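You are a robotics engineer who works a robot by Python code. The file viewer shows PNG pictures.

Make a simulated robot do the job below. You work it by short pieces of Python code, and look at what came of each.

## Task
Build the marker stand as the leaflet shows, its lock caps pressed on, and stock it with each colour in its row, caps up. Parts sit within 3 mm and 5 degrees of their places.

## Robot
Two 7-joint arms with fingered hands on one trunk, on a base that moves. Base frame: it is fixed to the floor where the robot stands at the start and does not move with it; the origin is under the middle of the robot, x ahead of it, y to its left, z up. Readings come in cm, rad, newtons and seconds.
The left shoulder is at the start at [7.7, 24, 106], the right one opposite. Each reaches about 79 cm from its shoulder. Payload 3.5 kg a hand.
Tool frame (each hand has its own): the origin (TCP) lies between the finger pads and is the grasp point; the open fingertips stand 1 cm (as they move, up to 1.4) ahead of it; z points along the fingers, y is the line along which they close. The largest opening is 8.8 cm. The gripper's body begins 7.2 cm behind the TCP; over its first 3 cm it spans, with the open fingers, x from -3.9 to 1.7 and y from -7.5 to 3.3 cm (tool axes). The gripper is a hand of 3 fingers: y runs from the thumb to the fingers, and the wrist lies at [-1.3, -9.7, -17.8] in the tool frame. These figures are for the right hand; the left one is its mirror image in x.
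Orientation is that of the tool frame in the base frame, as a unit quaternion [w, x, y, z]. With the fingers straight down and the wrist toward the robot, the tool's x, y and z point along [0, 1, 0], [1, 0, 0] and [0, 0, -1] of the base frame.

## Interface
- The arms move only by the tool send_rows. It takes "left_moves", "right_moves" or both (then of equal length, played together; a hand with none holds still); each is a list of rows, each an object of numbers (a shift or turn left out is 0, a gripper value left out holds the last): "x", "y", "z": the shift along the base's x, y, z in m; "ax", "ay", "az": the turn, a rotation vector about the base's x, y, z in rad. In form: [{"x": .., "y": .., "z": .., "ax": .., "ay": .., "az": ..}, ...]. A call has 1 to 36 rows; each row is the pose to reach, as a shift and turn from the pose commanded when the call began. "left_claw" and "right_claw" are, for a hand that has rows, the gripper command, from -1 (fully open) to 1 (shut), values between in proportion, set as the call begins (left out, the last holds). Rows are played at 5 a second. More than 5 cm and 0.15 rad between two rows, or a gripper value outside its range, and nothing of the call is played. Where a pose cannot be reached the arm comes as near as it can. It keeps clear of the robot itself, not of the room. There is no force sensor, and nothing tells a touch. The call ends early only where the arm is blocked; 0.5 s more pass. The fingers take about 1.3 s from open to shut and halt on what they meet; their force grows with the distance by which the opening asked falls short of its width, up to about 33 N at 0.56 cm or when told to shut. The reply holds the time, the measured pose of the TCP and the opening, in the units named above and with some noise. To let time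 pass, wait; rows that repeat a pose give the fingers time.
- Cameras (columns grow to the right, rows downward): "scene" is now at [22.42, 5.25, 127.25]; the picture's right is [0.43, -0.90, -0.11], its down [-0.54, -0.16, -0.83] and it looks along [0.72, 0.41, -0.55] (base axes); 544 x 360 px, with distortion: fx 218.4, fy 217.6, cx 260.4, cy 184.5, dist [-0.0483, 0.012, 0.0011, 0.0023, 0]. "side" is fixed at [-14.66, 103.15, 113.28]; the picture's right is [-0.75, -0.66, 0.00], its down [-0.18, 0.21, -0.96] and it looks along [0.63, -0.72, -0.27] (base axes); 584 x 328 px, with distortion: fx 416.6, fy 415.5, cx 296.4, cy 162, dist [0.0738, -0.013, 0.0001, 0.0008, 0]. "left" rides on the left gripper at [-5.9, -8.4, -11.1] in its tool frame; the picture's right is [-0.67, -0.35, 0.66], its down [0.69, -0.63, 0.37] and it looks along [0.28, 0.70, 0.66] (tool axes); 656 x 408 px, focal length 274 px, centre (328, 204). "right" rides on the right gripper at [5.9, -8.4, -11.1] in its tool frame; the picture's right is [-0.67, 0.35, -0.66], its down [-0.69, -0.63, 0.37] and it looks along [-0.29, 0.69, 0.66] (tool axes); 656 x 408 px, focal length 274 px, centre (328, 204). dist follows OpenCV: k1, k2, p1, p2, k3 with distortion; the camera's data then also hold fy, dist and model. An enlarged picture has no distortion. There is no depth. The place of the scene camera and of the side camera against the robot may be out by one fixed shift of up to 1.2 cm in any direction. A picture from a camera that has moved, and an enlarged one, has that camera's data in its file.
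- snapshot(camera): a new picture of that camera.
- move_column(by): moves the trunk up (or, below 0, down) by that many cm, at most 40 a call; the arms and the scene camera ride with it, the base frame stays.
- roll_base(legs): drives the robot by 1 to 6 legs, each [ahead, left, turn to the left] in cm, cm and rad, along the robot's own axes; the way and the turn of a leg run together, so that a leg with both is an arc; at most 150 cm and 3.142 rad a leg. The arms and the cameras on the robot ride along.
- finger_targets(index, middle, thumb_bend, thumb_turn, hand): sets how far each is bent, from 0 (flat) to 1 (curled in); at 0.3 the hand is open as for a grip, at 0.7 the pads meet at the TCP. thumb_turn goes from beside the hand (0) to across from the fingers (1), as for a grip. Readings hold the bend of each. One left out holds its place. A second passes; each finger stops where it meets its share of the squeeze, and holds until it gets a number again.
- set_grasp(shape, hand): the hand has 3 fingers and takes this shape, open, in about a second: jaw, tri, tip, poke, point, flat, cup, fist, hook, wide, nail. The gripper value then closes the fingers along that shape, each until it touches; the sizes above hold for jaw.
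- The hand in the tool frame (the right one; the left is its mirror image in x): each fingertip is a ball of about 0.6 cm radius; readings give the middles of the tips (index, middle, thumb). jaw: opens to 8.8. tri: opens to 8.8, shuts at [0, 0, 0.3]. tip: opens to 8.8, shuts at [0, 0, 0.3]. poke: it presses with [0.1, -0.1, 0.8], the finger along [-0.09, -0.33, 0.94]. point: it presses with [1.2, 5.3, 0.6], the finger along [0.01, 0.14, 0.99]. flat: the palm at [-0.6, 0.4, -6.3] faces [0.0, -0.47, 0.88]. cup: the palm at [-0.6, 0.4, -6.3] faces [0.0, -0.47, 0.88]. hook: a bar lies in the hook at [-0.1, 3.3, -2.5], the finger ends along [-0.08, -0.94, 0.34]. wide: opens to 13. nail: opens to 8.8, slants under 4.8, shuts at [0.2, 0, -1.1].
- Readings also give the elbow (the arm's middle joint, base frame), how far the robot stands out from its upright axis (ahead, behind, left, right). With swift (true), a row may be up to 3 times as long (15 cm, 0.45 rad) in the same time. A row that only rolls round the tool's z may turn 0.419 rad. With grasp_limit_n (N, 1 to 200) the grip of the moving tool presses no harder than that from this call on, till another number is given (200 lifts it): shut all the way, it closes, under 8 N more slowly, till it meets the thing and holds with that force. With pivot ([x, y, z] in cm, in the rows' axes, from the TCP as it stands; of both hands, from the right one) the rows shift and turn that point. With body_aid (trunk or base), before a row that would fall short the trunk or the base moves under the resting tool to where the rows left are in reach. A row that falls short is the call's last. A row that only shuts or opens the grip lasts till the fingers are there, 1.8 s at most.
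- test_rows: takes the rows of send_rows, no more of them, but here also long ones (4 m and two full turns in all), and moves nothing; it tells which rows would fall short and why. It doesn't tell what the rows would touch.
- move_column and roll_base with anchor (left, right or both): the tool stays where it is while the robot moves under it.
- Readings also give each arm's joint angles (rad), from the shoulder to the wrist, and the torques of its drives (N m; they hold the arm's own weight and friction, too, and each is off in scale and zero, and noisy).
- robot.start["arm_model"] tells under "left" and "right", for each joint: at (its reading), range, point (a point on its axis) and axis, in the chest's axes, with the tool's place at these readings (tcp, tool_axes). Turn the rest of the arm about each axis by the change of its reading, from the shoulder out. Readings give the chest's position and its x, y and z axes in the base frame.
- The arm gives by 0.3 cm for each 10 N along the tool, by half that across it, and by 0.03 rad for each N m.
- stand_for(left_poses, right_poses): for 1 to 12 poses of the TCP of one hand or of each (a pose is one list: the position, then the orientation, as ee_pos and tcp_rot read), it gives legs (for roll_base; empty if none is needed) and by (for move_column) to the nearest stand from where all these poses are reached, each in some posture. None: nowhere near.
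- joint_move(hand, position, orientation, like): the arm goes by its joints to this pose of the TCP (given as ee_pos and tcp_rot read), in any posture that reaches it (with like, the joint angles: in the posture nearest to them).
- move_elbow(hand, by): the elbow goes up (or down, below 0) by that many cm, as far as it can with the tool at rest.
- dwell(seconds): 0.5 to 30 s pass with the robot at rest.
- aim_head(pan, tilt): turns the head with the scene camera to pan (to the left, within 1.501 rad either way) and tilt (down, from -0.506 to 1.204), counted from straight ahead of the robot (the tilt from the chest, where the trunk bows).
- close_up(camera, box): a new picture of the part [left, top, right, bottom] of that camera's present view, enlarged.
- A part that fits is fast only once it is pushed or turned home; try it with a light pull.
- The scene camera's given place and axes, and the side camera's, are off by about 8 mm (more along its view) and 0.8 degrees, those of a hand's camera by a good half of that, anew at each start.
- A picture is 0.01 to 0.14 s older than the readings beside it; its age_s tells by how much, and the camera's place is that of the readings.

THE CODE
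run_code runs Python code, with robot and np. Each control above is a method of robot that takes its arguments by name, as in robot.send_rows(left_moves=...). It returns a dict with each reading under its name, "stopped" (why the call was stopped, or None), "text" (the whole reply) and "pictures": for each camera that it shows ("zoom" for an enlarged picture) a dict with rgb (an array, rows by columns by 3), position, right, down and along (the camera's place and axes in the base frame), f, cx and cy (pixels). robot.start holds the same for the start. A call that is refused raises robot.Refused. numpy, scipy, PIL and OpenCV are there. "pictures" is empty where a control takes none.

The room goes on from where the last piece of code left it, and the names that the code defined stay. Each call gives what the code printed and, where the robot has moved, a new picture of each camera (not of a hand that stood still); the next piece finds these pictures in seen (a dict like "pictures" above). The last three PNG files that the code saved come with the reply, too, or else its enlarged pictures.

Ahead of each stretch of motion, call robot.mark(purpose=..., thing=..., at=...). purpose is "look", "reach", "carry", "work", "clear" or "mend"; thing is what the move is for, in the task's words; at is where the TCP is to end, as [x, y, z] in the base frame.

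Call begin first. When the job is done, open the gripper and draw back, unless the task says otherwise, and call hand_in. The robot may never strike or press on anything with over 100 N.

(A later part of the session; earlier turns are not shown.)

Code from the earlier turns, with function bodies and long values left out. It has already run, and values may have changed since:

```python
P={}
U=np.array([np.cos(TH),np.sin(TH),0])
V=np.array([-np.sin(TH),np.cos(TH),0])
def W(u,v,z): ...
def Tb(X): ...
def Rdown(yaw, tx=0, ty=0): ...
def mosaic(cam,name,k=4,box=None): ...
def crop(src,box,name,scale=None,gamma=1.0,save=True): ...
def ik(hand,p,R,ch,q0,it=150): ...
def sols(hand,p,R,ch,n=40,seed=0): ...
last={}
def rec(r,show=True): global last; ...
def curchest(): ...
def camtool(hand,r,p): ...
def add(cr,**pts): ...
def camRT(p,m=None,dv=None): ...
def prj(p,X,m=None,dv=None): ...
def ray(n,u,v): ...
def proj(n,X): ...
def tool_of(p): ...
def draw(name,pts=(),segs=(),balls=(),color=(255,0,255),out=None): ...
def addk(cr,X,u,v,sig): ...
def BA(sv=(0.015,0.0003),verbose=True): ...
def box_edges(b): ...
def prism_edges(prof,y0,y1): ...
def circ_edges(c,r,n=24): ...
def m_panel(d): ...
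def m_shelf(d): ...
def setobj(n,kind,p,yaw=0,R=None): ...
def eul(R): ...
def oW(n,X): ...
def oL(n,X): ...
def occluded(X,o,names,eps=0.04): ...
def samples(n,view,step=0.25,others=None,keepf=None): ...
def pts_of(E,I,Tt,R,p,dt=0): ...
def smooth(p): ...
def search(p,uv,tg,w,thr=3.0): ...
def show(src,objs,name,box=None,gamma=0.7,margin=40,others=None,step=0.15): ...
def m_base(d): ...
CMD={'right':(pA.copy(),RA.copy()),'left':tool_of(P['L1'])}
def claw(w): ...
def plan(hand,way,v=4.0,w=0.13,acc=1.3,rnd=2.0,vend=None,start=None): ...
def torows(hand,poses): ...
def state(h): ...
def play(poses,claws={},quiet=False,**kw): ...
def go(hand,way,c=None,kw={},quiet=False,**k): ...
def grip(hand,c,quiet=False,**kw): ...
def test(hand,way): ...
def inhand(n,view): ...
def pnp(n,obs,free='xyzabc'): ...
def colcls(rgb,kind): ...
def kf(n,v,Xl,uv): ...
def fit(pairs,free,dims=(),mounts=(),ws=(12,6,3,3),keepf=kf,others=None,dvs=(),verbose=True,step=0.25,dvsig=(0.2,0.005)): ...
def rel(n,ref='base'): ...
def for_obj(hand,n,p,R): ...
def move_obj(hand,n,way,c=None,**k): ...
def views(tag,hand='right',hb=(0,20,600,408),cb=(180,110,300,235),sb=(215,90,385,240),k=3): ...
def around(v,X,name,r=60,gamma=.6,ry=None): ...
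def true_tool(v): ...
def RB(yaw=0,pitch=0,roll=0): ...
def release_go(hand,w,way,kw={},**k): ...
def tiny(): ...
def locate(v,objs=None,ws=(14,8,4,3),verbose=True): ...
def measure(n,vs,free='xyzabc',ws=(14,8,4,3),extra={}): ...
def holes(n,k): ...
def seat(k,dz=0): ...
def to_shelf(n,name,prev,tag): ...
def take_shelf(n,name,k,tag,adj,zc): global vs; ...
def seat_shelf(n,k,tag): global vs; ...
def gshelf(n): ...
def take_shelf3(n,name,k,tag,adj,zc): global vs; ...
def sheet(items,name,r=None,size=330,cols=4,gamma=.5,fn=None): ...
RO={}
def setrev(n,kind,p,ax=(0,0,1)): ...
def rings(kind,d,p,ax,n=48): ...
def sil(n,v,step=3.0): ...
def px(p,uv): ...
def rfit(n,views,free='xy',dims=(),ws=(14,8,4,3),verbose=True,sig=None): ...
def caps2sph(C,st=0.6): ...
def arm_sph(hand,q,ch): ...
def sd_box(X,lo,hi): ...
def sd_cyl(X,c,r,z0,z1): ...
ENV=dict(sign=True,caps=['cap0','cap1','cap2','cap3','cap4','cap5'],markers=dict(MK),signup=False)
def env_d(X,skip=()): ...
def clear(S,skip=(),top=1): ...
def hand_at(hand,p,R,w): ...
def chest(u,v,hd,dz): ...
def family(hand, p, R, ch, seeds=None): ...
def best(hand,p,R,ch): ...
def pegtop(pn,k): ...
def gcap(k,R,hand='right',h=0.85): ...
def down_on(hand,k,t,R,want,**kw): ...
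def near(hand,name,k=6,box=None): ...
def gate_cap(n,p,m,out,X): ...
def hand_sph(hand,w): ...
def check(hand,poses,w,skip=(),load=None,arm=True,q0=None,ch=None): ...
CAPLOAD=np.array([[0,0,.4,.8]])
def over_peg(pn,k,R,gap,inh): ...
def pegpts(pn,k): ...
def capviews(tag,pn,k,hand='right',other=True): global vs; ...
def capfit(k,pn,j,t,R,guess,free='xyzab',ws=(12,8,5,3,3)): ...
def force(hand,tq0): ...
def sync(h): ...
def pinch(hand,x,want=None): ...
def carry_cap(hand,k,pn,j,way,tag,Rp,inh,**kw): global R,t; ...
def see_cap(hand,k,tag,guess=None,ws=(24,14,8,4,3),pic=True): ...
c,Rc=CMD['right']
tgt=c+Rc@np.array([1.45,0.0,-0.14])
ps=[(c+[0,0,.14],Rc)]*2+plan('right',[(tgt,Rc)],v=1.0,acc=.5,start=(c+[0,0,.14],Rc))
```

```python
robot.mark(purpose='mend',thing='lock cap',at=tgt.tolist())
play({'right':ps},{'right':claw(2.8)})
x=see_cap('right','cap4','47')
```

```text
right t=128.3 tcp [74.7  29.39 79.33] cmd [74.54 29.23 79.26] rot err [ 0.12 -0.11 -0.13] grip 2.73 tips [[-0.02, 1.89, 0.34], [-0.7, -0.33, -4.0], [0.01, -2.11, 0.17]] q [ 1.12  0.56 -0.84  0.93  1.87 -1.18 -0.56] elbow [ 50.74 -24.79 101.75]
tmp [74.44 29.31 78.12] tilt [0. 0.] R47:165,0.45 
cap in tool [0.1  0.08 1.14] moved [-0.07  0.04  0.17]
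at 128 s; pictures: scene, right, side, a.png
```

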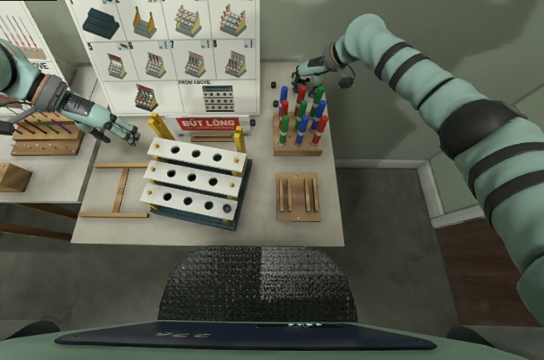

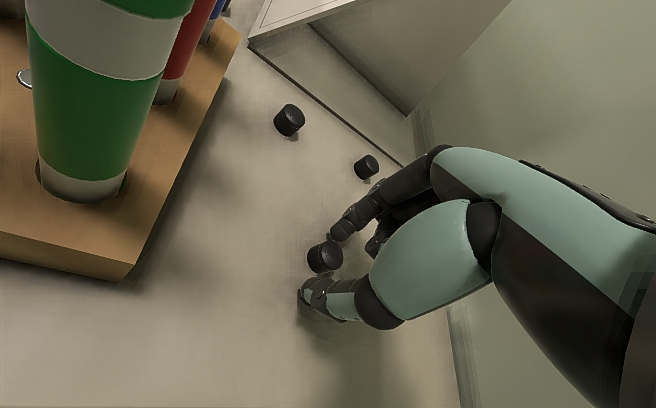

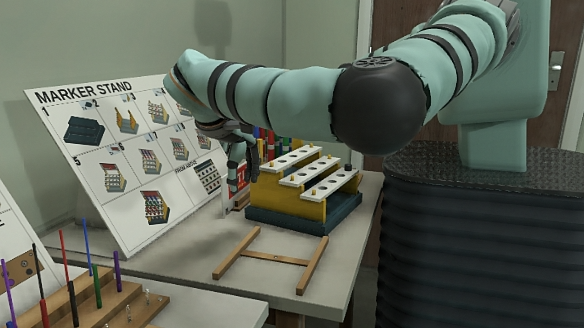

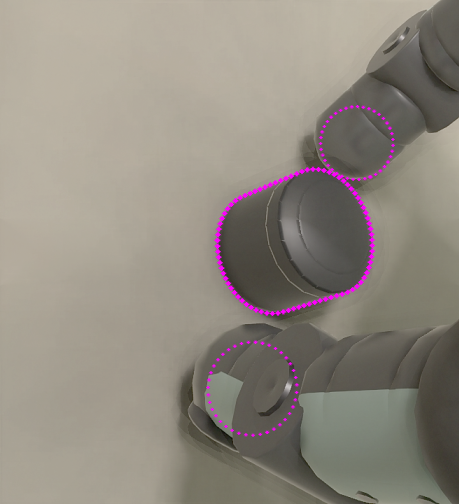

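```python
robot.mark(purpose='reach',thing='lock cap',at=CMD['right'][0].tolist())
ok=pinch('right',x,want=np.array([-0.02,0.02]))
x=see_cap('right','cap4','48',ws=(14,8,4,3))
```

```text
right t=129.7 tcp [74.45 29.4  79.22] cmd [74.48 29.26 79.26] rot err [ 0.12 -0.11 -0.01] grip 1.1 tips [[0.1, 1.0, 0.3], [-0.74, -0.29, -4.4], [0.01, -1.42, 0.26]] q [ 1.12  0.56 -0.84  0.93  1.87 -1.18 -0.56] elbow [ 50.74 -24.79 101.75]
tip separation 2.42
tmp [74.57 29.26 77.94] tilt [0. 0.] R48:76,0.51 
cap in tool [-0.08 -0.01  1.32] moved [ 0.12 -0.05 -0.01]
at 130 s; pictures: scene, right, side, a.png
```

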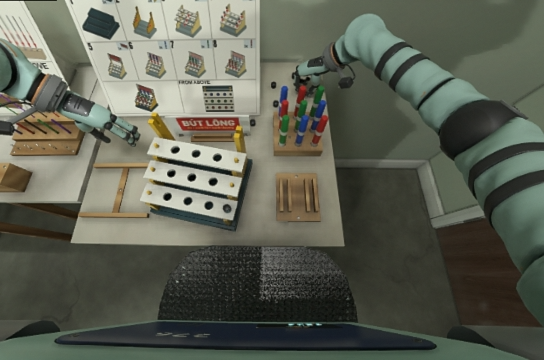

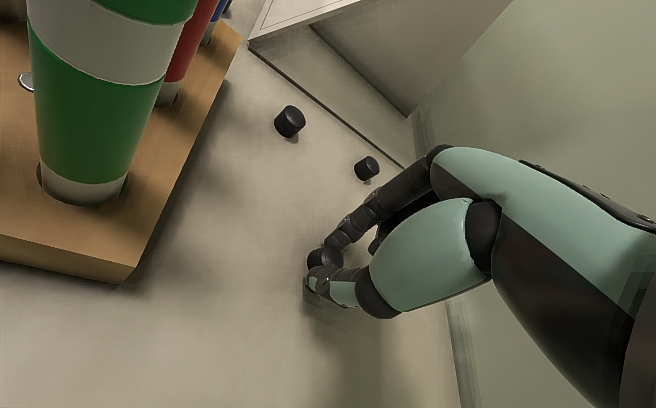

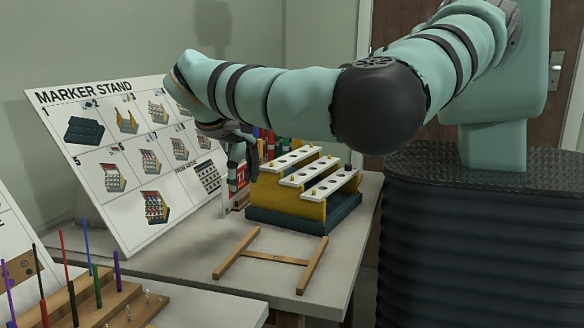

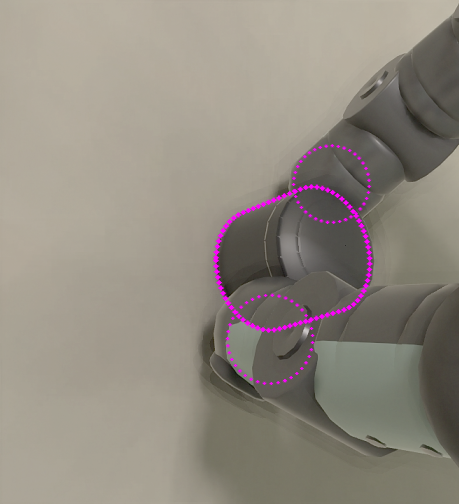

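```python
r=robot.snapshot(camera='right'); print({k:r[k] for k in r if k in('time','right_fingertips','right_grip_width')})
c,Rc=CMD['right']; Rpc=Rdown(103)
inh=np.array([-0.02,-0.05,1.14])
way=[(c+[0,0,6],Rc),(c+[0,0,15]-1.5*U,Rc),(W(70,-4,97),Rc),(W(55,6,98),Rpc)]
tgt=over_peg('B',2,Rpc,.5,inh); print(Tb(tgt),tgt)
w2=way+[(tgt+[0,0,2.5],Rpc),(tgt,Rpc)]
print(robot.test_rows(right_moves=torows('right',w2))['text'].split('\n')[0])
ps=plan('right',w2,v=3.5,w=.14,acc=.7,rnd=1.5); check('right',ps,1.1,['cap4','table'],CAPLOAD)
print(clear(hand_at('right',tgt-[0,0,1.3],Rpc,2.3),['s3'],4))
x=see_cap('right','cap4','48',ws=(8,5,4,3))
```

```text
{}
[52.53 12.41 91.93] [42.57 33.18 91.93]
every row is in reach
20 rows: hand (0.56, 'B', 19) load (0.64, 'B', 19) arm (7.9, 'mG3', 0) margin 0.30 ikerr 0.001
[(0.54, 'B'), (3.22, 's2'), (5.44, 'base'), (7.88, 's1')]
tmp [74.58 29.28 77.92] tilt [0. 0.] R48:77,0.56 
cap in tool [-0.09  0.01  1.34] moved [ 0.01  0.02 -0.03]
at 130 s; pictures: scene, side, a.png
```

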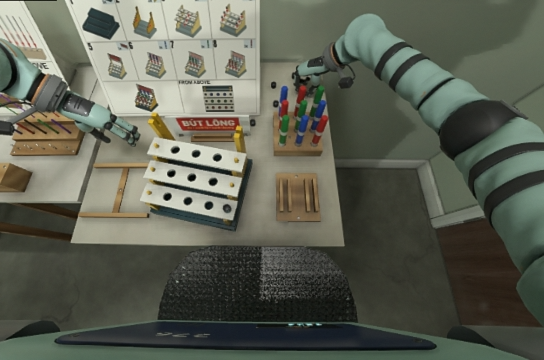

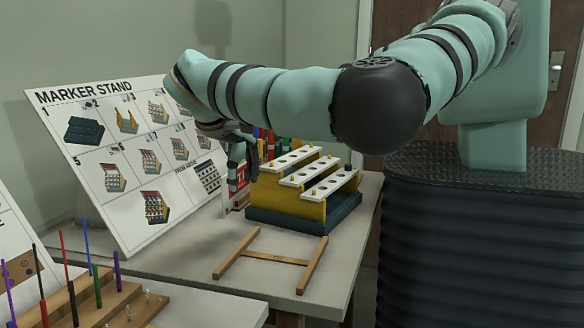

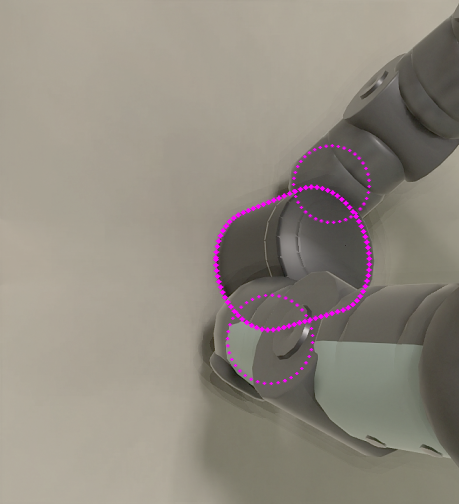

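```python
def tipsep(hand): tp=np.array(last[hand+'_fingertips']); return tp[0,1]-tp[2,1]
robot.mark(purpose='carry',thing='lock cap',at=(tgt-[0,0,1.3]).tolist())
ps=plan('right',w2,v=3.5,w=.14,acc=.7,rnd=1.5)
play({'right':ps})
print(tipsep('right'))
t,R=capviews('49','B',2,'right'); capfit('cap4','B',2,t,R,t+R@inh)
```

```text
right t=134.2 tcp [42.41 33.17 91.8 ] cmd [42.57 33.18 91.93] rot err [-0.27  0.32 -0.03] grip 1.11 tips [[0.1, 1.0, 0.3], [-0.63, -0.28, -4.71], [0.01, -1.42, 0.26]] q [ 1.28  0.67 -1.13  2.17  1.48 -1.31  0.73] elbow [ 51.87 -25.79 106.56]
2.42
true-cmd [-0.12  0.05 -0.08]
cap4 [42.52 33.19 90.69] tilt [0.3 0.3] R49n:106,0.54 C49:36,0.48 S49:16,0.98 L49:53,0.46 
in tool [-0.06 -0.04  1.15] rel peg [-0.07  0.08  1.29]
at 134 s; pictures: scene, right, side, a.png
```

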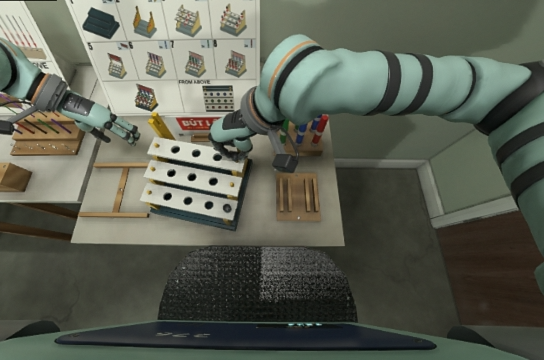

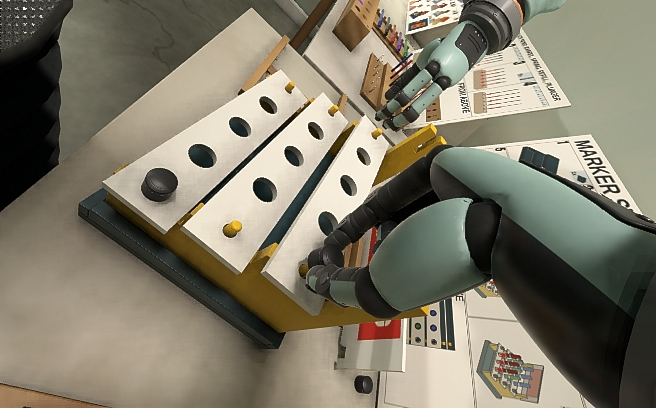

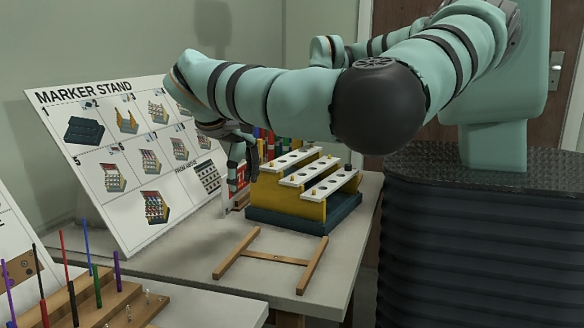

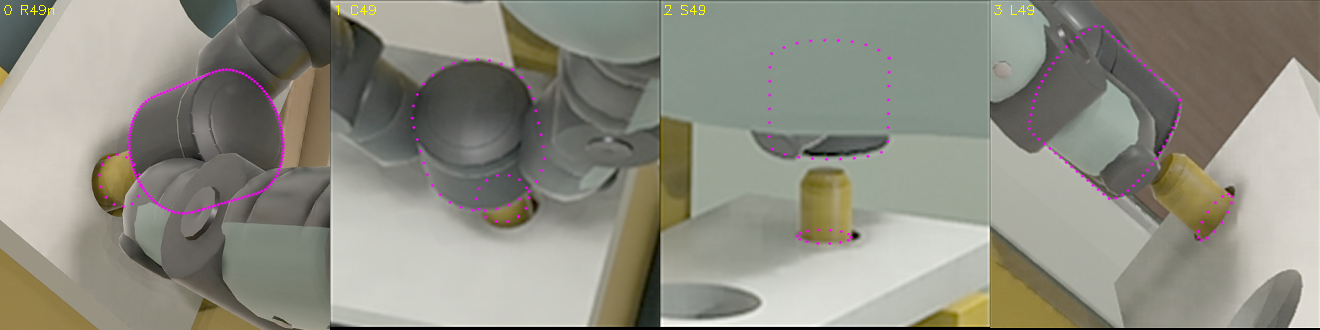

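```python
def lower_cap(hand,k,pn,j,tag,zb=0.15):
    global t,R
    c,Rc=CMD[hand]; d=pegtop(pn,j)-RO[k]['p']; x=R.T@(RO[k]['p']-t)
    p1=c+[d[0],d[1],-0.15]; p2=c+[d[0],d[1],d[2]+zb]
    ps=[(p1,Rc),(p1+(p2-p1)*.25,Rc),(p1+(p2-p1)*.6,Rc),(p1+(p2-p1)*.88,Rc),(p2,Rc)]
    robot.mark(purpose='carry',thing='lock cap',at=p2.tolist())
    tq0=np.array(last[hand+'_joint torques']); play({hand:ps}); print('force',force(hand,tq0))
    t,R=capviews(tag,pn,j,hand); capfit(k,pn,j,t,R,t+R@x)
lower_cap('right','cap4','B',2,'50')
```

```text
right t=135.4 tcp [42.58 33.18 90.85] cmd [42.66 33.11 90.79] rot err [-0.25  0.2   0.09] grip 1.11 tips [[0.1, 1.0, 0.3], [-0.63, -0.28, -4.71], [0.01, -1.42, 0.26]] q [ 1.26  0.67 -1.14  2.16  1.45 -1.29  0.72] elbow [ 52.28 -26.26 105.81]
force [ 0.93 -3.16  1.38]
true-cmd [-0.12  0.01  0.06]
cap4 [42.61 33.11 89.69] tilt [0.66 1.43] R50n:80,0.43 C50:33,0.24 S50:18,0.50 L50:52,0.43 
in tool [-0.06 -0.03  1.17] rel peg [-0.   -0.03  0.28]
at 135 s; pictures: scene, right, side, a.png
```

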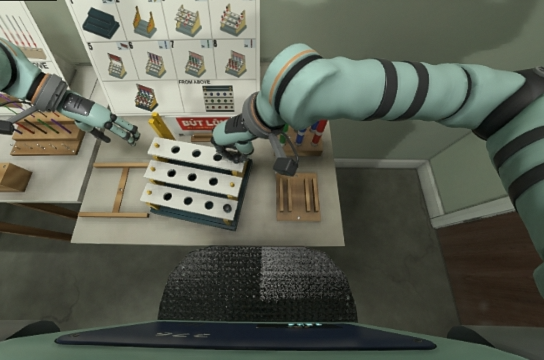

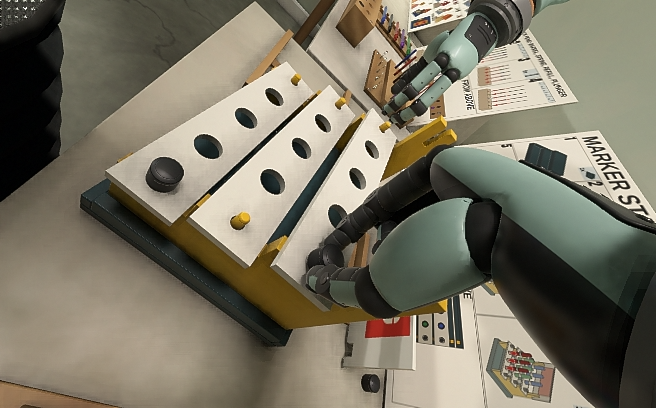

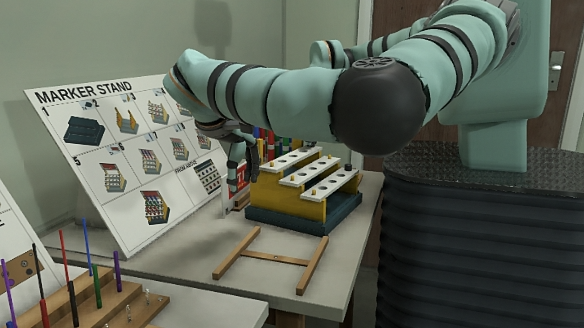

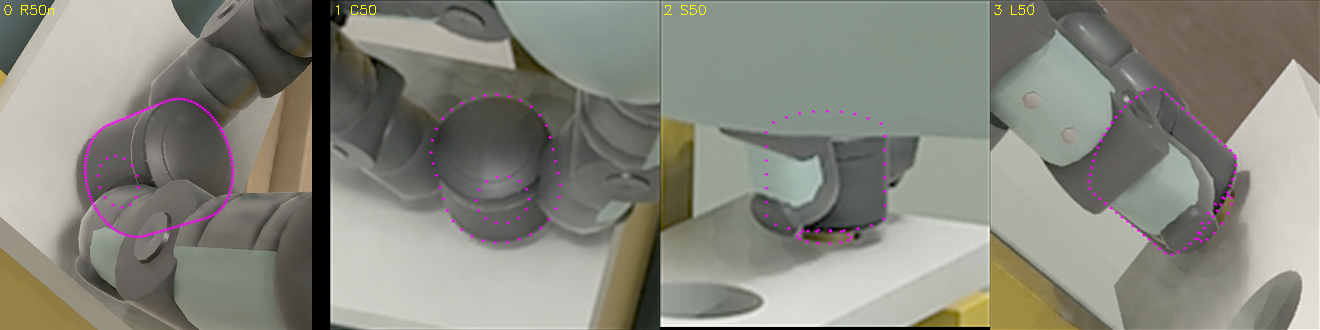

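```python
def press_cap(hand,k,pn,j,tag,depth=1.6,Rp=None):
    global t,R
    c,Rc=CMD[hand]; Rp=Rc if Rp is None else Rp; pt=pegtop(pn,j); off=(t-c)*[1,1,0]*.7
    top=pt+[0,0,2.85]-off+Rp@np.array([0,.08,0]); bot=top+[0,0,depth-2.85]
    robot.mark(purpose='work',thing='lock cap',at=bot.tolist())
    play({hand:[(c,Rc),(c,Rc),(c+(top-c)*[0,0,.35],Rc),(c+(top-c)*[.5,.5,.85],Rp),(top,Rp)]},{hand:claw(2.3)},quiet=True)
    grip(hand,1.0,grasp_limit_n=12,quiet=True); tq0=np.array(last[hand+'_joint torques']); print('shut',last[hand+'_fingertips'])
    play({hand:[(top+(bot-top)*s,Rp) for s in (.35,.65,.87,1,1)]}); print('force',force(hand,tq0))
    t,R=capviews(tag,pn,j,hand); capfit(k,pn,j,t,R,pt+[0,0,.1]); print('tcp over shelf',t-pt)
press_cap('right','cap4','B',2,'51')
```

```text
shut [[0.05, 0.32, 0.32], [-0.78, -0.34, -3.97], [0.02, -0.48, 0.34]]
right t=140.5 tcp [42.65 33.15 91.57] cmd [42.67 33.2  91.01] rot err [-0.13  0.1  -0.14] grip 0.03 tips [[0.35, -0.68, -0.03], [-0.73, -0.29, -4.46], [-0.4, -0.38, 0.2]] q [ 1.28  0.67 -1.13  2.16  1.47 -1.3   0.72] elbow [ 51.98 -25.59 106.25]
force [ -3.24   0.77 -13.6 ]
true-cmd [-0.   -0.13  0.56]
cap4 [42.57 33.17 89.46] tilt [0.06 1.  ] R51n:107,0.36 C51:32,0.56 S51:52,0.59 L51:76,0.19 
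in tool [0.06 0.13 2.11] rel peg [-0.02  0.05  0.05]
tcp over shelf [ 0.06 -0.06  2.16]
at 141 s; pictures: scene, right, side, a.png
```

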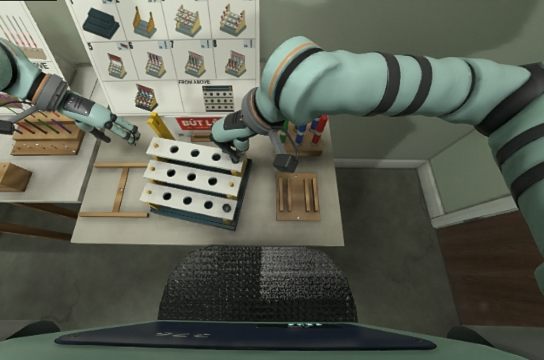

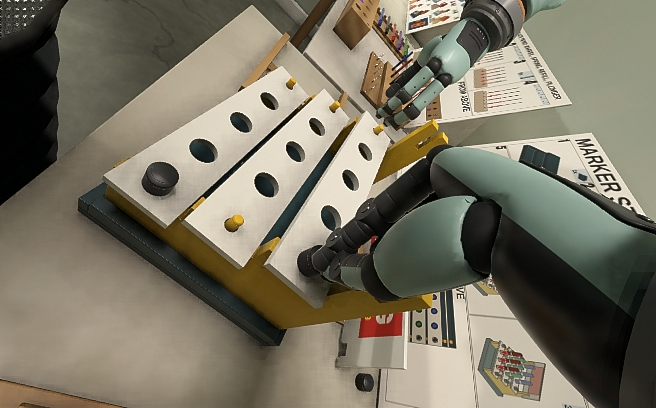

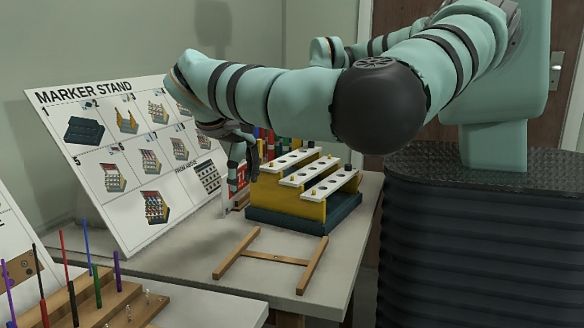

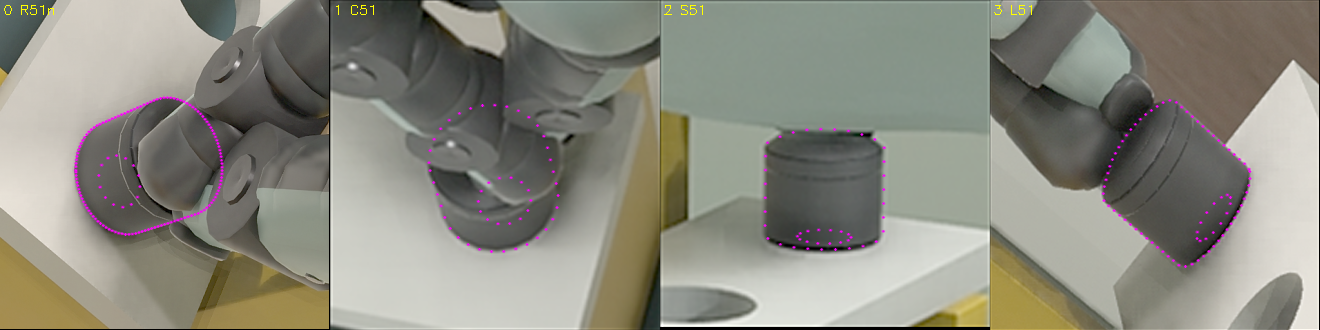

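```python
print(ENV.keys() if isinstance(ENV,dict) else ENV)
for k in ('cap3','cap2','cap1','cap5'):
    for ya in (0,10,20,30,45,60):
        Rg=Rdown(24.65+ya); p=RO[k]['p']+[0,0,1.3]
        q,e,el=ik('right',p,Rg,curchest(),np.array([1.12,0.56,-0.84,0.93,1.87,-1.18,-0.56]),80)
        print(k,ya,round(e,3),q.round(2),clear(hand_at('right',p,Rg,2.8),[k,'table'],2))
tiny()
```

```text
dict_keys(['sign', 'caps', 'markers', 'signup'])
cap3 0 0.001 [ 1.28  0.36 -1.05  0.75  0.99 -1.04  1.08] [(2.52, 'leaflet'), (4.37, 'wall')]
cap3 10 0.001 [ 1.28  0.39 -1.07  0.75  1.11 -0.93  0.81] [(4.4, 'leaflet'), (4.48, 'wall')]
cap3 20 0.001 [ 1.28  0.4  -1.06  0.71  1.27 -0.86  0.48] [(4.31, 'mR2'), (4.37, 'mB1')]
cap3 30 0.001 [ 1.29  0.37 -1.    0.61  1.46 -0.85  0.1 ] [(3.75, 'mR2'), (4.37, 'wall')]
cap3 45 0.007 [ 1.38  0.23 -0.83  0.19  1.79 -0.94 -0.59] [(4.0, 'mG3'), (4.53, 'mR2')]
cap3 60 0.084 [ 1.32  0.31 -0.85  0.36  1.91 -1.09 -0.74] [(4.41, 'wall'), (4.89, 'cap2')]
cap2 0 0.0 [ 1.24  0.29 -1.02  0.92  0.88 -1.22  1.31] [(2.19, 'leaflet'), (2.87, 'mB1')]
cap2 10 0.0 [ 1.24  0.34 -1.06  0.94  0.96 -1.1   1.09] [(2.8, 'leaflet'), (3.02, 'cap1')]
cap2 20 0.0 [ 1.25  0.37 -1.08  0.93  1.08 -0.98  0.82] [(2.47, 'mB1'), (2.81, 'leaflet')]
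cap2 30 0.0 [ 1.26  0.38 -1.08  0.89  1.24 -0.9   0.5 ] [(0.85, 'mB1'), (2.49, 'leaflet')]
cap2 45 0.0 [ 1.26  0.35 -1.    0.75  1.53 -0.91 -0.03] [(0.24, 'mB1'), (1.71, 'mR2')]
cap2 60 0.001 [ 1.32  0.24 -0.86  0.46  1.79 -1.04 -0.57] [(1.14, 'mR2'), (1.77, 'leaflet')]
cap1 0 0.001 [ 1.05  0.41 -0.96  1.39  0.83 -1.52  1.54] [(-1.31, 'mB1'), (-0.18, 'mR2')]
cap1 10 0.0 [ 1.06  0.47 -1.    1.4   0.88 -1.36  1.34] [(-1.3, 'mB1'), (-1.03, 'mR2')]
cap1 20 0.0 [ 1.08  0.51 -1.03  1.4   0.95 -1.22  1.11] [(-1.36, 'mR2'), (-1.15, 'mB1')]
cap1 30 0.0 [ 1.1   0.55 -1.05  1.38  1.05 -1.09  0.85] [(-1.28, 'mR2'), (-0.94, 'mR1')]
cap1 45 0.0 [ 1.12  0.57 -1.06  1.31  1.29 -0.97  0.4 ] [(-1.59, 'mR1'), (-0.62, 'mR2')]
cap1 60 0.0 [ 1.12  0.53 -1.    1.19  1.57 -1.   -0.08] [(-1.8, 'mG2'), (0.53, 'mR2')]
cap5 0 0.0 [ 0.97  0.26 -0.96  1.52  0.77 -1.78  1.73] [(-0.86, 'sign'), (0.37, 'leaflet')]
cap5 10 0.0 [ 0.99  0.33 -1.    1.55  0.8  -1.62  1.55] [(-0.46, 'sign'), (0.4, 'leaflet')]
cap5 20 0.0 [ 1.02  0.39 -1.03  1.57  0.85 -1.46  1.35] [(-0.03, 'B'), (0.07, 'sign')]
cap5 30 0.0 [ 1.04  0.44 -1.06  1.56  0.91 -1.31  1.14] [(-0.79, 'mR1'), (-0.27, 'B')]
cap5 45 0.0 [ 1.08  0.49 -1.09  1.52  1.07 -1.12  0.76] [(-1.36, 'mR1'), (-0.31, 'mB1')]
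cap5 60 0.0 [ 1.11  0.51 -1.09  1.45  1.32 -1.02  0.32] [(-1.48, 'mB1'), (-1.13, 'mR1')]
at 141 s; pictures: z.png
```

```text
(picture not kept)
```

```python
def run(hand,way,c,w,skip,purpose,thing,load=None,minc=0.3,kw={},pre=[],**k):
    r=robot.test_rows(**{hand+'_moves':torows(hand,way)}); txt=r['text'].split('\n')[0]; 
    ps=pre+plan(hand,way,**k); cl=check(hand,ps,w,skip,load)
    if cl>minc and 'every row is in reach' in r['text']:
        robot.mark(purpose=purpose,thing=thing,at=[float(a) for a in way[-1][0]])
        play({hand:ps},{hand:c},**kw); return True
    print('NOT RUN',txt); return False
c,Rc=CMD['right']; R3_=Rdown(24.65+20); p3=RO['cap3']['p']+[0,0,1.45]
robot.mark(purpose='clear',thing='lock cap',at=(c+[0,0,2]).tolist())
way=[(c+[0,0,2.2],Rc),(c+[0,0,5.5]+2*U-3*V,Rc),(W(68,-1,97),Rdown(24.65+50)),(W(83,-2.5,96),R3_),(p3+[0,0,7],R3_),(p3,R3_)]
ps=plan('right',way,v=4,w=.14,acc=.9,rnd=2,vend=(1.5,1.0))
check('right',ps[2:],3.2,['cap3','cap4','B'])
print(robot.test_rows(right_moves=torows('right',way))['text'].split('\n')[0])
for p_,R_ in ps[:6]: print(p_-c, clear(hand_at('right',p_,R_,3.2),[],2))
tiny()
```

```text
17 rows: hand (1.89, 's3', 0) load (99,) arm (4.5, 'mG3', 16) margin 0.35 ikerr 0.001
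every row is in reach
[ 0.01 -0.01  0.53] [(0.44, 'B'), (0.87, 'cap4')]
[ 0.18 -0.11  1.88] [(0.83, 'B'), (1.63, 'cap4')]
[ 1.34 -0.83  3.64] [(0.62, 'B'), (3.08, 'cap4')]
[ 3.65 -1.98  5.39] [(1.11, 'B'), (5.3, 'cap4')]
[ 7.46 -2.92  5.63] [(2.86, 'B'), (5.85, 'mG1')]
[11.38 -3.84  5.75] [(4.8, 'mG1'), (5.58, 'mB2')]
at 141 s; pictures: scene, side, z.png
```

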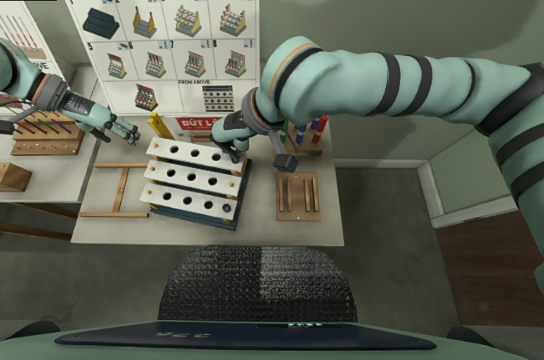

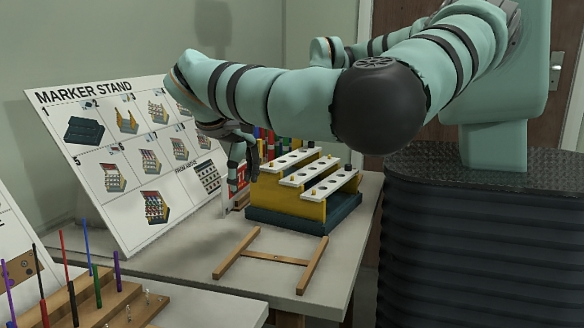

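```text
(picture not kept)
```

```python
robot.mark(purpose='clear',thing='lock cap',at=(c+[0,0,2]).tolist())
play({'right':[(c+[0,0,.7],Rc),(c+[0,0,2],Rc)]},quiet=True)
t,R=capviews('52','B',2,'right'); capfit('cap4','B',2,t,R,pegtop('B',2)+[0,0,.1])
way=[(c+[0,0,5.5]-1.0*V,Rc),(c+[0,0,6.5]+2*U-5*V,Rc),(W(68,-1,97.5),Rdown(24.65+50)),(W(83,-2.5,96),R3_),(p3+[0,0,7],R3_),(p3,R3_)]
if run('right',way,claw(3.2),3.2,['cap3','cap4'],'reach','lock cap',v=4,w=.14,acc=.9,rnd=2,vend=(1.5,1.0)):
    import shutil; shutil.copy('a.png','b.png')
    x=see_cap('right','cap3','53')
```

```text
true-cmd [-0.02  0.03 -0.03]
cap4 [42.6  33.12 89.48] tilt [0.23 0.59] R52n:153,0.22 C52:49,0.82 S52:48,0.97 L52:90,0.22 
in tool [ 0.05 -0.08  3.49] rel peg [-0.   -0.01  0.08]
Traceback (most recent call last):
  File "code102", line 5, in <module>
    if run('right',way,claw(3.2),3.2,['cap3','cap4'],'reach','lock cap',v=4,w=.14,acc=.9,rnd=2,vend=(1.5,1.0)):
       ~~~^^^^^^^^^^^^^^^^^^^^^^^^^^^^^^^^^^^^^^^^^^^^^^^^^^^^^^^^^^^^^^^^^^^^^^^^^^^^^^^^^^^^^^^^^^^^^^^^^^^^
TypeError: run() got multiple values for argument 'w'
at 145 s; pictures: scene, right, side, a.png
```

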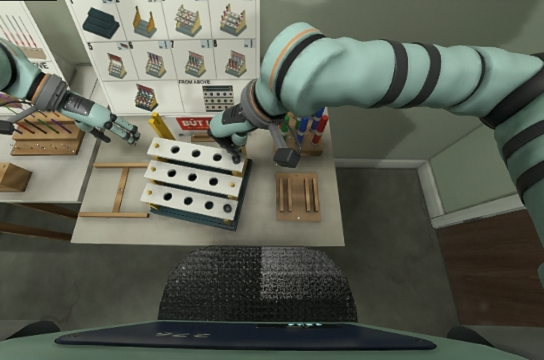

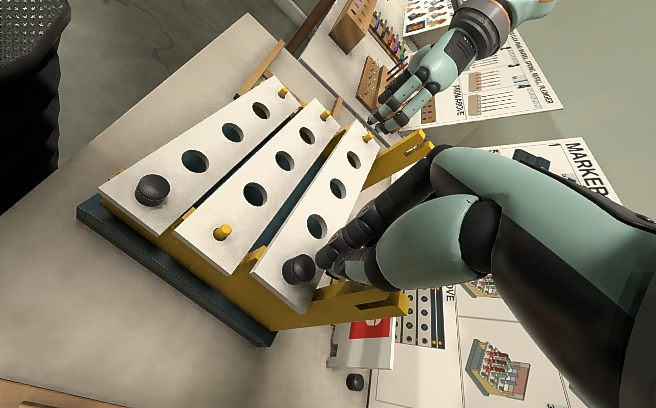

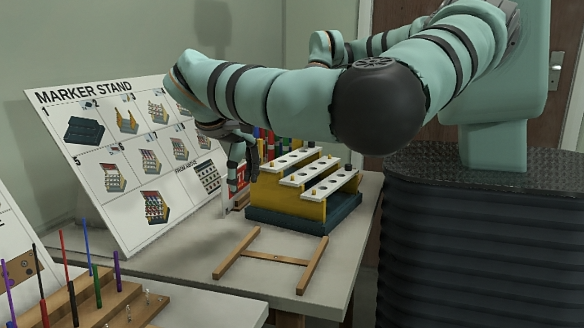

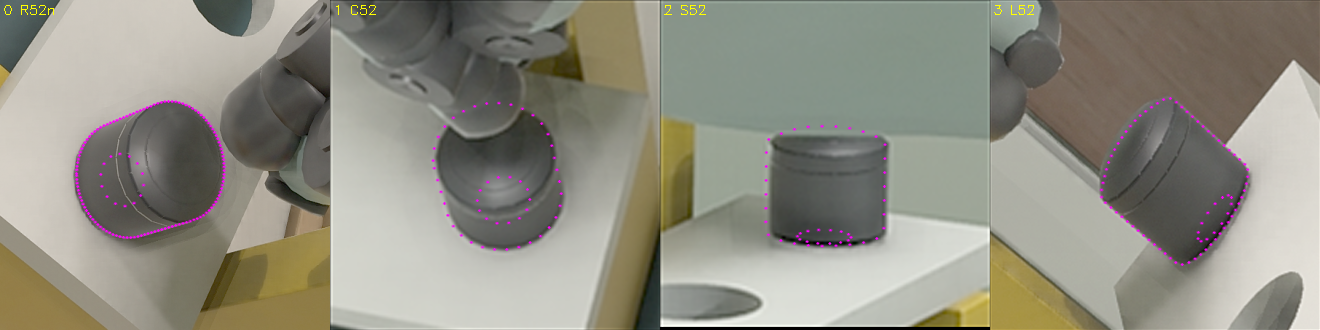

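```python
import shutil
def run(hand,way,c,wd,skip,purpose,thing,load=None,minc=0.3,kw={},pre=[],**k):
    r=robot.test_rows(**{hand+'_moves':torows(hand,way)}); txt=r['text'].split('\n')[0]; 
    ps=pre+plan(hand,way,**k); cl=check(hand,ps,wd,skip,load)
    if cl>minc and 'every row is in reach' in r['text']:
        robot.mark(purpose=purpose,thing=thing,at=[float(a) for a in way[-1][0]])
        play({hand:ps},{hand:c},**kw); return True
    print('NOT RUN',txt); return False
if run('right',way,claw(3.2),3.2,['cap3','cap4'],'reach','lock cap',v=4,w=.14,acc=.9,rnd=2,vend=(1.5,1.0)):
    x=see_cap('right','cap3','53')
```

```text
19 rows: hand (1.17, 'B', 0) load (99,) arm (4.49, 'mG3', 18) margin 0.31 ikerr 0.001
right t=151.8 tcp [80.2  34.31 79.48] cmd [80.21 34.21 79.4 ] rot err [ 0.21 -0.09  0.32] grip 3.24 tips [[-0.05, 2.23, 0.27], [-0.67, -0.33, -3.99], [0.04, -2.23, 0.25]] q [ 1.27  0.43 -1.06  0.78  1.27 -0.87  0.52] elbow [ 52.64 -19.12 103.81]
tmp [80.2  34.19 77.98] tilt [0. 0.] R53:184,0.34 
cap in tool [-0.01 -0.03  1.42] moved [-0.01 -0.02  0.03]
at 152 s; pictures: scene, right, side, a.png
```

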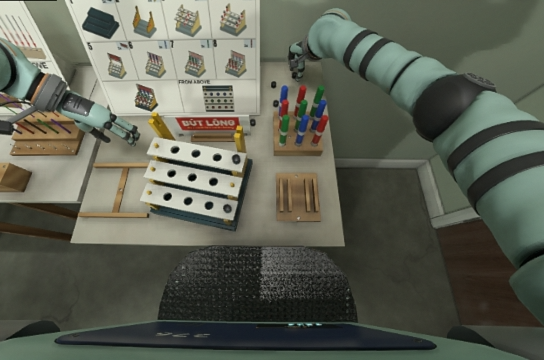

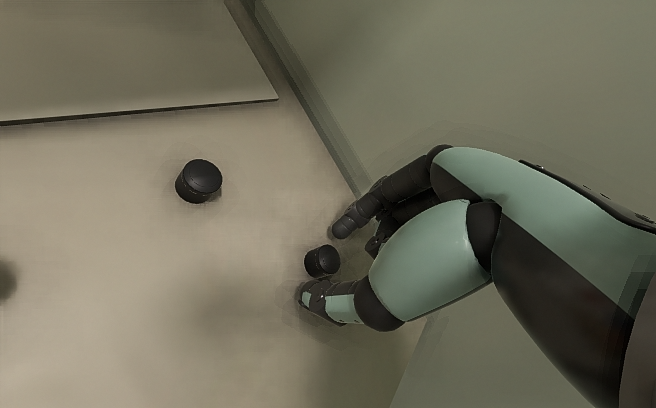

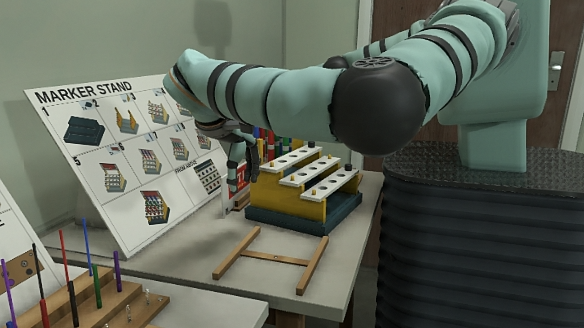

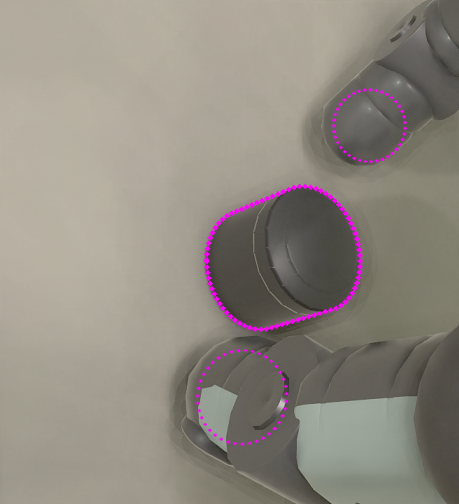

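```python
def pinch(hand,x,want=None,lim=5):
    c,Rc=CMD[hand]; want=np.array(want if want is not None else ([-0.02,0.0,1.17] if hand=='right' else [0.0,0.0,1.17])); d=Rc@(x-want)
    robot.mark(purpose='reach',thing='lock cap',at=(c+d).tolist())
    play({hand:[(c+d,Rc)]*2},{hand:1.0},grasp_limit_n=lim)
    sep=tipsep(hand); print('tip separation',sep); return sep>1.9
# refine cap2 from this view
mosaic('right','R53b',6,[145,125,254,235]); P['R53b']['dv']=np.r_[CMD['right'][0]-tool_of(P['R53b'])[0],0,0,0]; p0=RO['cap2']['p'].copy(); rfit('cap2',['R53b'],'xy',ws=(24,14,8,4)); print(RO['cap2']['p']-p0)
ok=pinch('right',x)
c,Rc=CMD['right']
x=see_cap('right','cap3','54',ws=(14,8,4,3))
inh=np.array([-0.04,-0.04,1.17])
way=[(c+[0,0,6],Rc),(c+[0,0,16]-2.5*U,Rc),(W(70,-2,97),Rdown(24.65+45)),(W(52,5,96),Rpc)]
tgt=over_peg('B',1,Rpc,.5,inh); w2=way+[(tgt+[0,0,2.5],Rpc),(tgt,Rpc)]
ps=plan('right',w2,v=3.8,w=.14,acc=.7,rnd=1.5); check('right',ps,1.1,['cap3'],CAPLOAD)
print(clear(hand_at('right',tgt-[0,0,1.3],Rpc,2.3),['s2'],4))
```

```text
cap2 [74.19 38.36 77.95] tilt [0. 0.] R53b:208,0.75 
[ 0.   -0.02  0.  ]
right t=152.7 tcp [80.12 34.29 79.05] cmd [80.19 34.2  79.15] rot err [0.15 0.06 0.32] grip 1.73 tips [[-0.04, 1.38, 0.28], [-0.67, -0.33, -3.99], [-0.03, -1.39, 0.17]] q [ 1.27  0.43 -1.06  0.77  1.26 -0.87  0.51] elbow [ 52.98 -19.23 103.83]
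tip separation 2.7699999999999996
tmp [80.26 34.26 78.01] tilt [0. 0.] R54:107,0.46 
cap in tool [-0.01  0.09  1.14] moved [0.06 0.07 0.06]
22 rows: hand (1.15, 'B', 21) load (0.67, 'B', 21) arm (4.59, 'mG3', 0) margin 0.19 ikerr 0.001
[(0.82, 'B'), (1.71, 's3'), (2.13, 'cap4'), (3.18, 's1')]
at 153 s; pictures: scene, right, side, a.png
```

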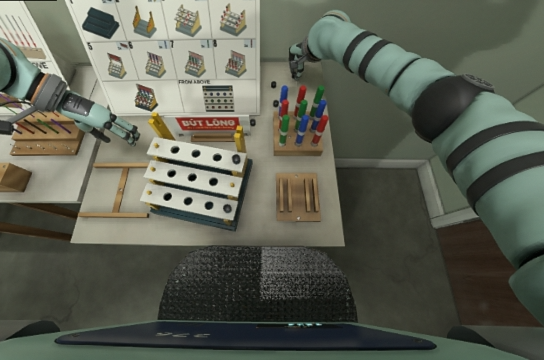

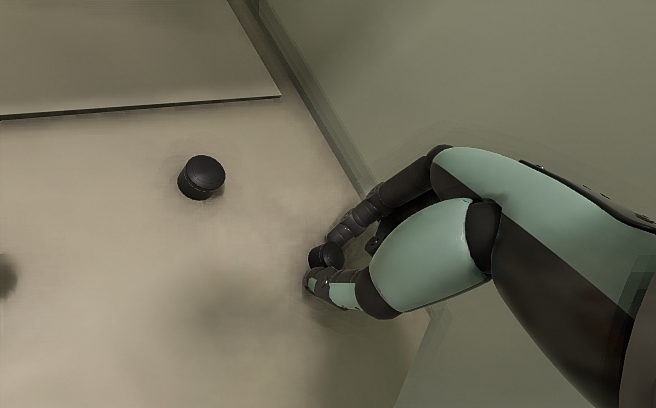

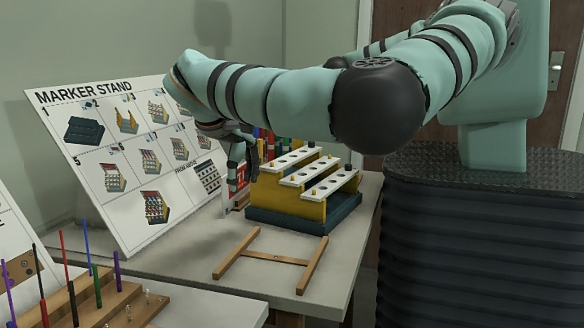

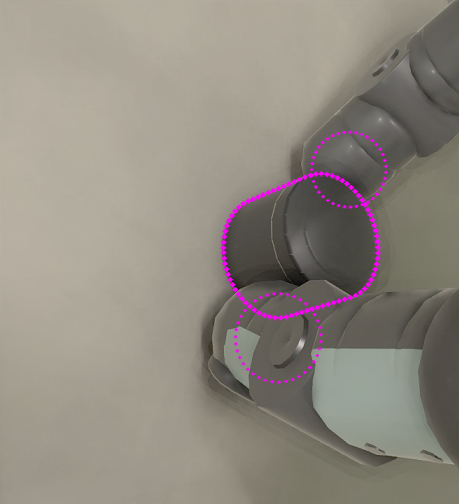

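```python
rec(robot.dwell(seconds=0.5)); print(last['right_fingertips'],tipsep('right'))
x=see_cap('right','cap3','54',ws=(14,8,4,3)); shutil.copy('a.png','b.png')
if 1.9<tipsep('right')<2.6 and abs(x[0])<.2:
    if run('right',w2,None,1.1,['cap3'],'carry','lock cap',load=CAPLOAD,v=3.8,w=.14,acc=.7,rnd=1.5):
        t,R=capviews('55','B',1,'right'); capfit('cap3','B',1,t,R,t+R@inh)
```

```text
[[-0.03, 1.09, 0.3], [-0.68, -0.26, -4.12], [0.01, -1.32, 0.23]] 2.41
tmp [79.95 34.18 78.34] tilt [0. 0.] R54:116,0.41 
cap in tool [ 0.15 -0.18  0.81] moved [-0.31 -0.08  0.39]
22 rows: hand (1.15, 'B', 21) load (0.67, 'B', 21) arm (4.59, 'mG3', 0) margin 0.19 ikerr 0.001
right t=158.4 tcp [38.17 32.08 89.95] cmd [38.17 32.16 89.95] rot err [0.11 0.01 0.09] grip 1.36 tips [[-0.03, 1.09, 0.3], [-0.7, -0.3, -4.74], [-0.04, -1.23, 0.17]] q [ 1.24  0.61 -1.2   2.27  1.33 -1.36  0.89] elbow [ 51.9  -24.54 104.38]
true-cmd [ 0.    0.01 -0.03]
cap3 [38.18 32.22 88.9 ] tilt [-0.01  4.18] R55n:88,0.70 C55:42,0.84 S55:27,0.50 L55:67,0.76 
in tool [-0.02  0.05  1.02] rel peg [-0.01  0.1   1.5 ]
at 158 s; pictures: scene, right, side, b.png, a.png
```

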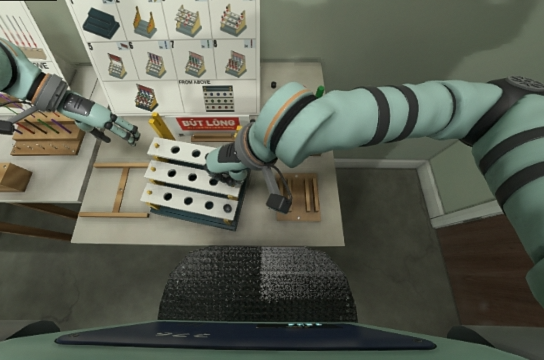

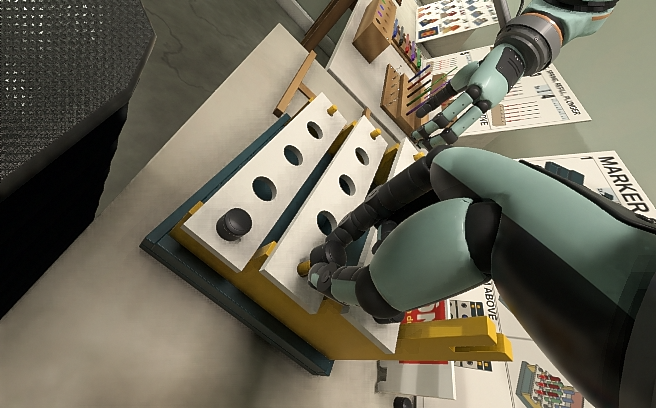

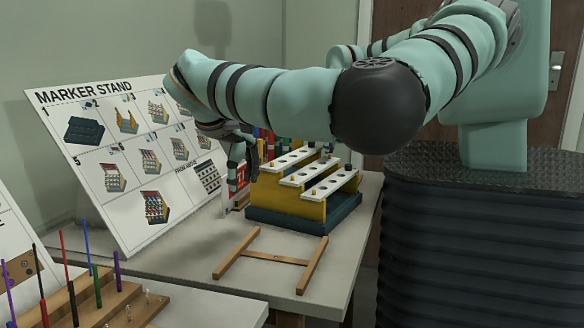

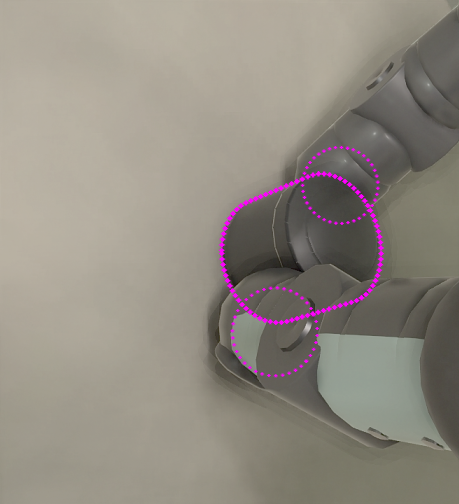

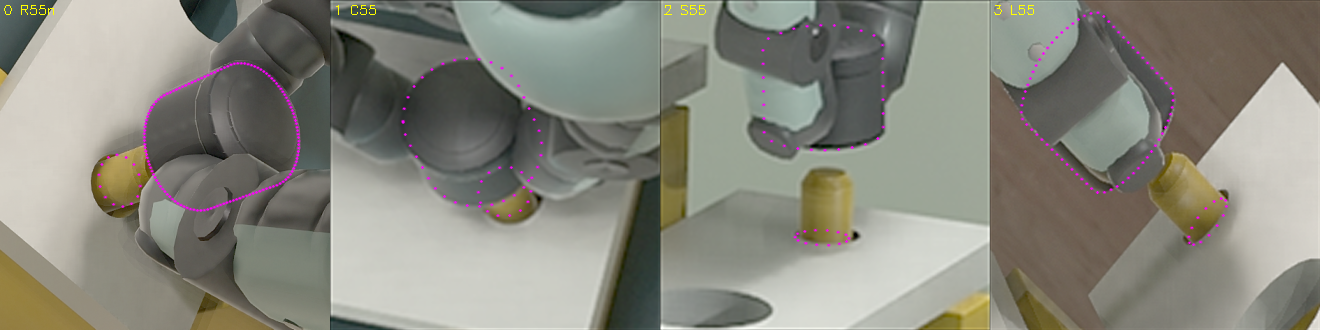

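```python
lower_cap('right','cap3','B',1,'56',zb=0.2)
```

```text
right t=159.6 tcp [38.26 32.13 88.52] cmd [38.21 32.06 88.65] rot err [0.11 0.01 0.09] grip 1.36 tips [[-0.03, 1.09, 0.3], [-0.7, -0.3, -4.74], [-0.04, -1.23, 0.17]] q [ 1.2   0.61 -1.22  2.26  1.29 -1.34  0.87] elbow [ 51.58 -24.96 103.4 ]
force [ 0.38 -1.61  1.01]
true-cmd [ 0.01 -0.03 -0.09]
cap3 [38.2  32.11 87.5 ] tilt [ 0.06 -2.74] R56n:85,0.49 C56:26,1.06 S56:27,1.22 L56:54,0.64 
in tool [0.   0.07 1.07] rel peg [-0.03 -0.02  0.09]
at 160 s; pictures: scene, right, side, a.png
```

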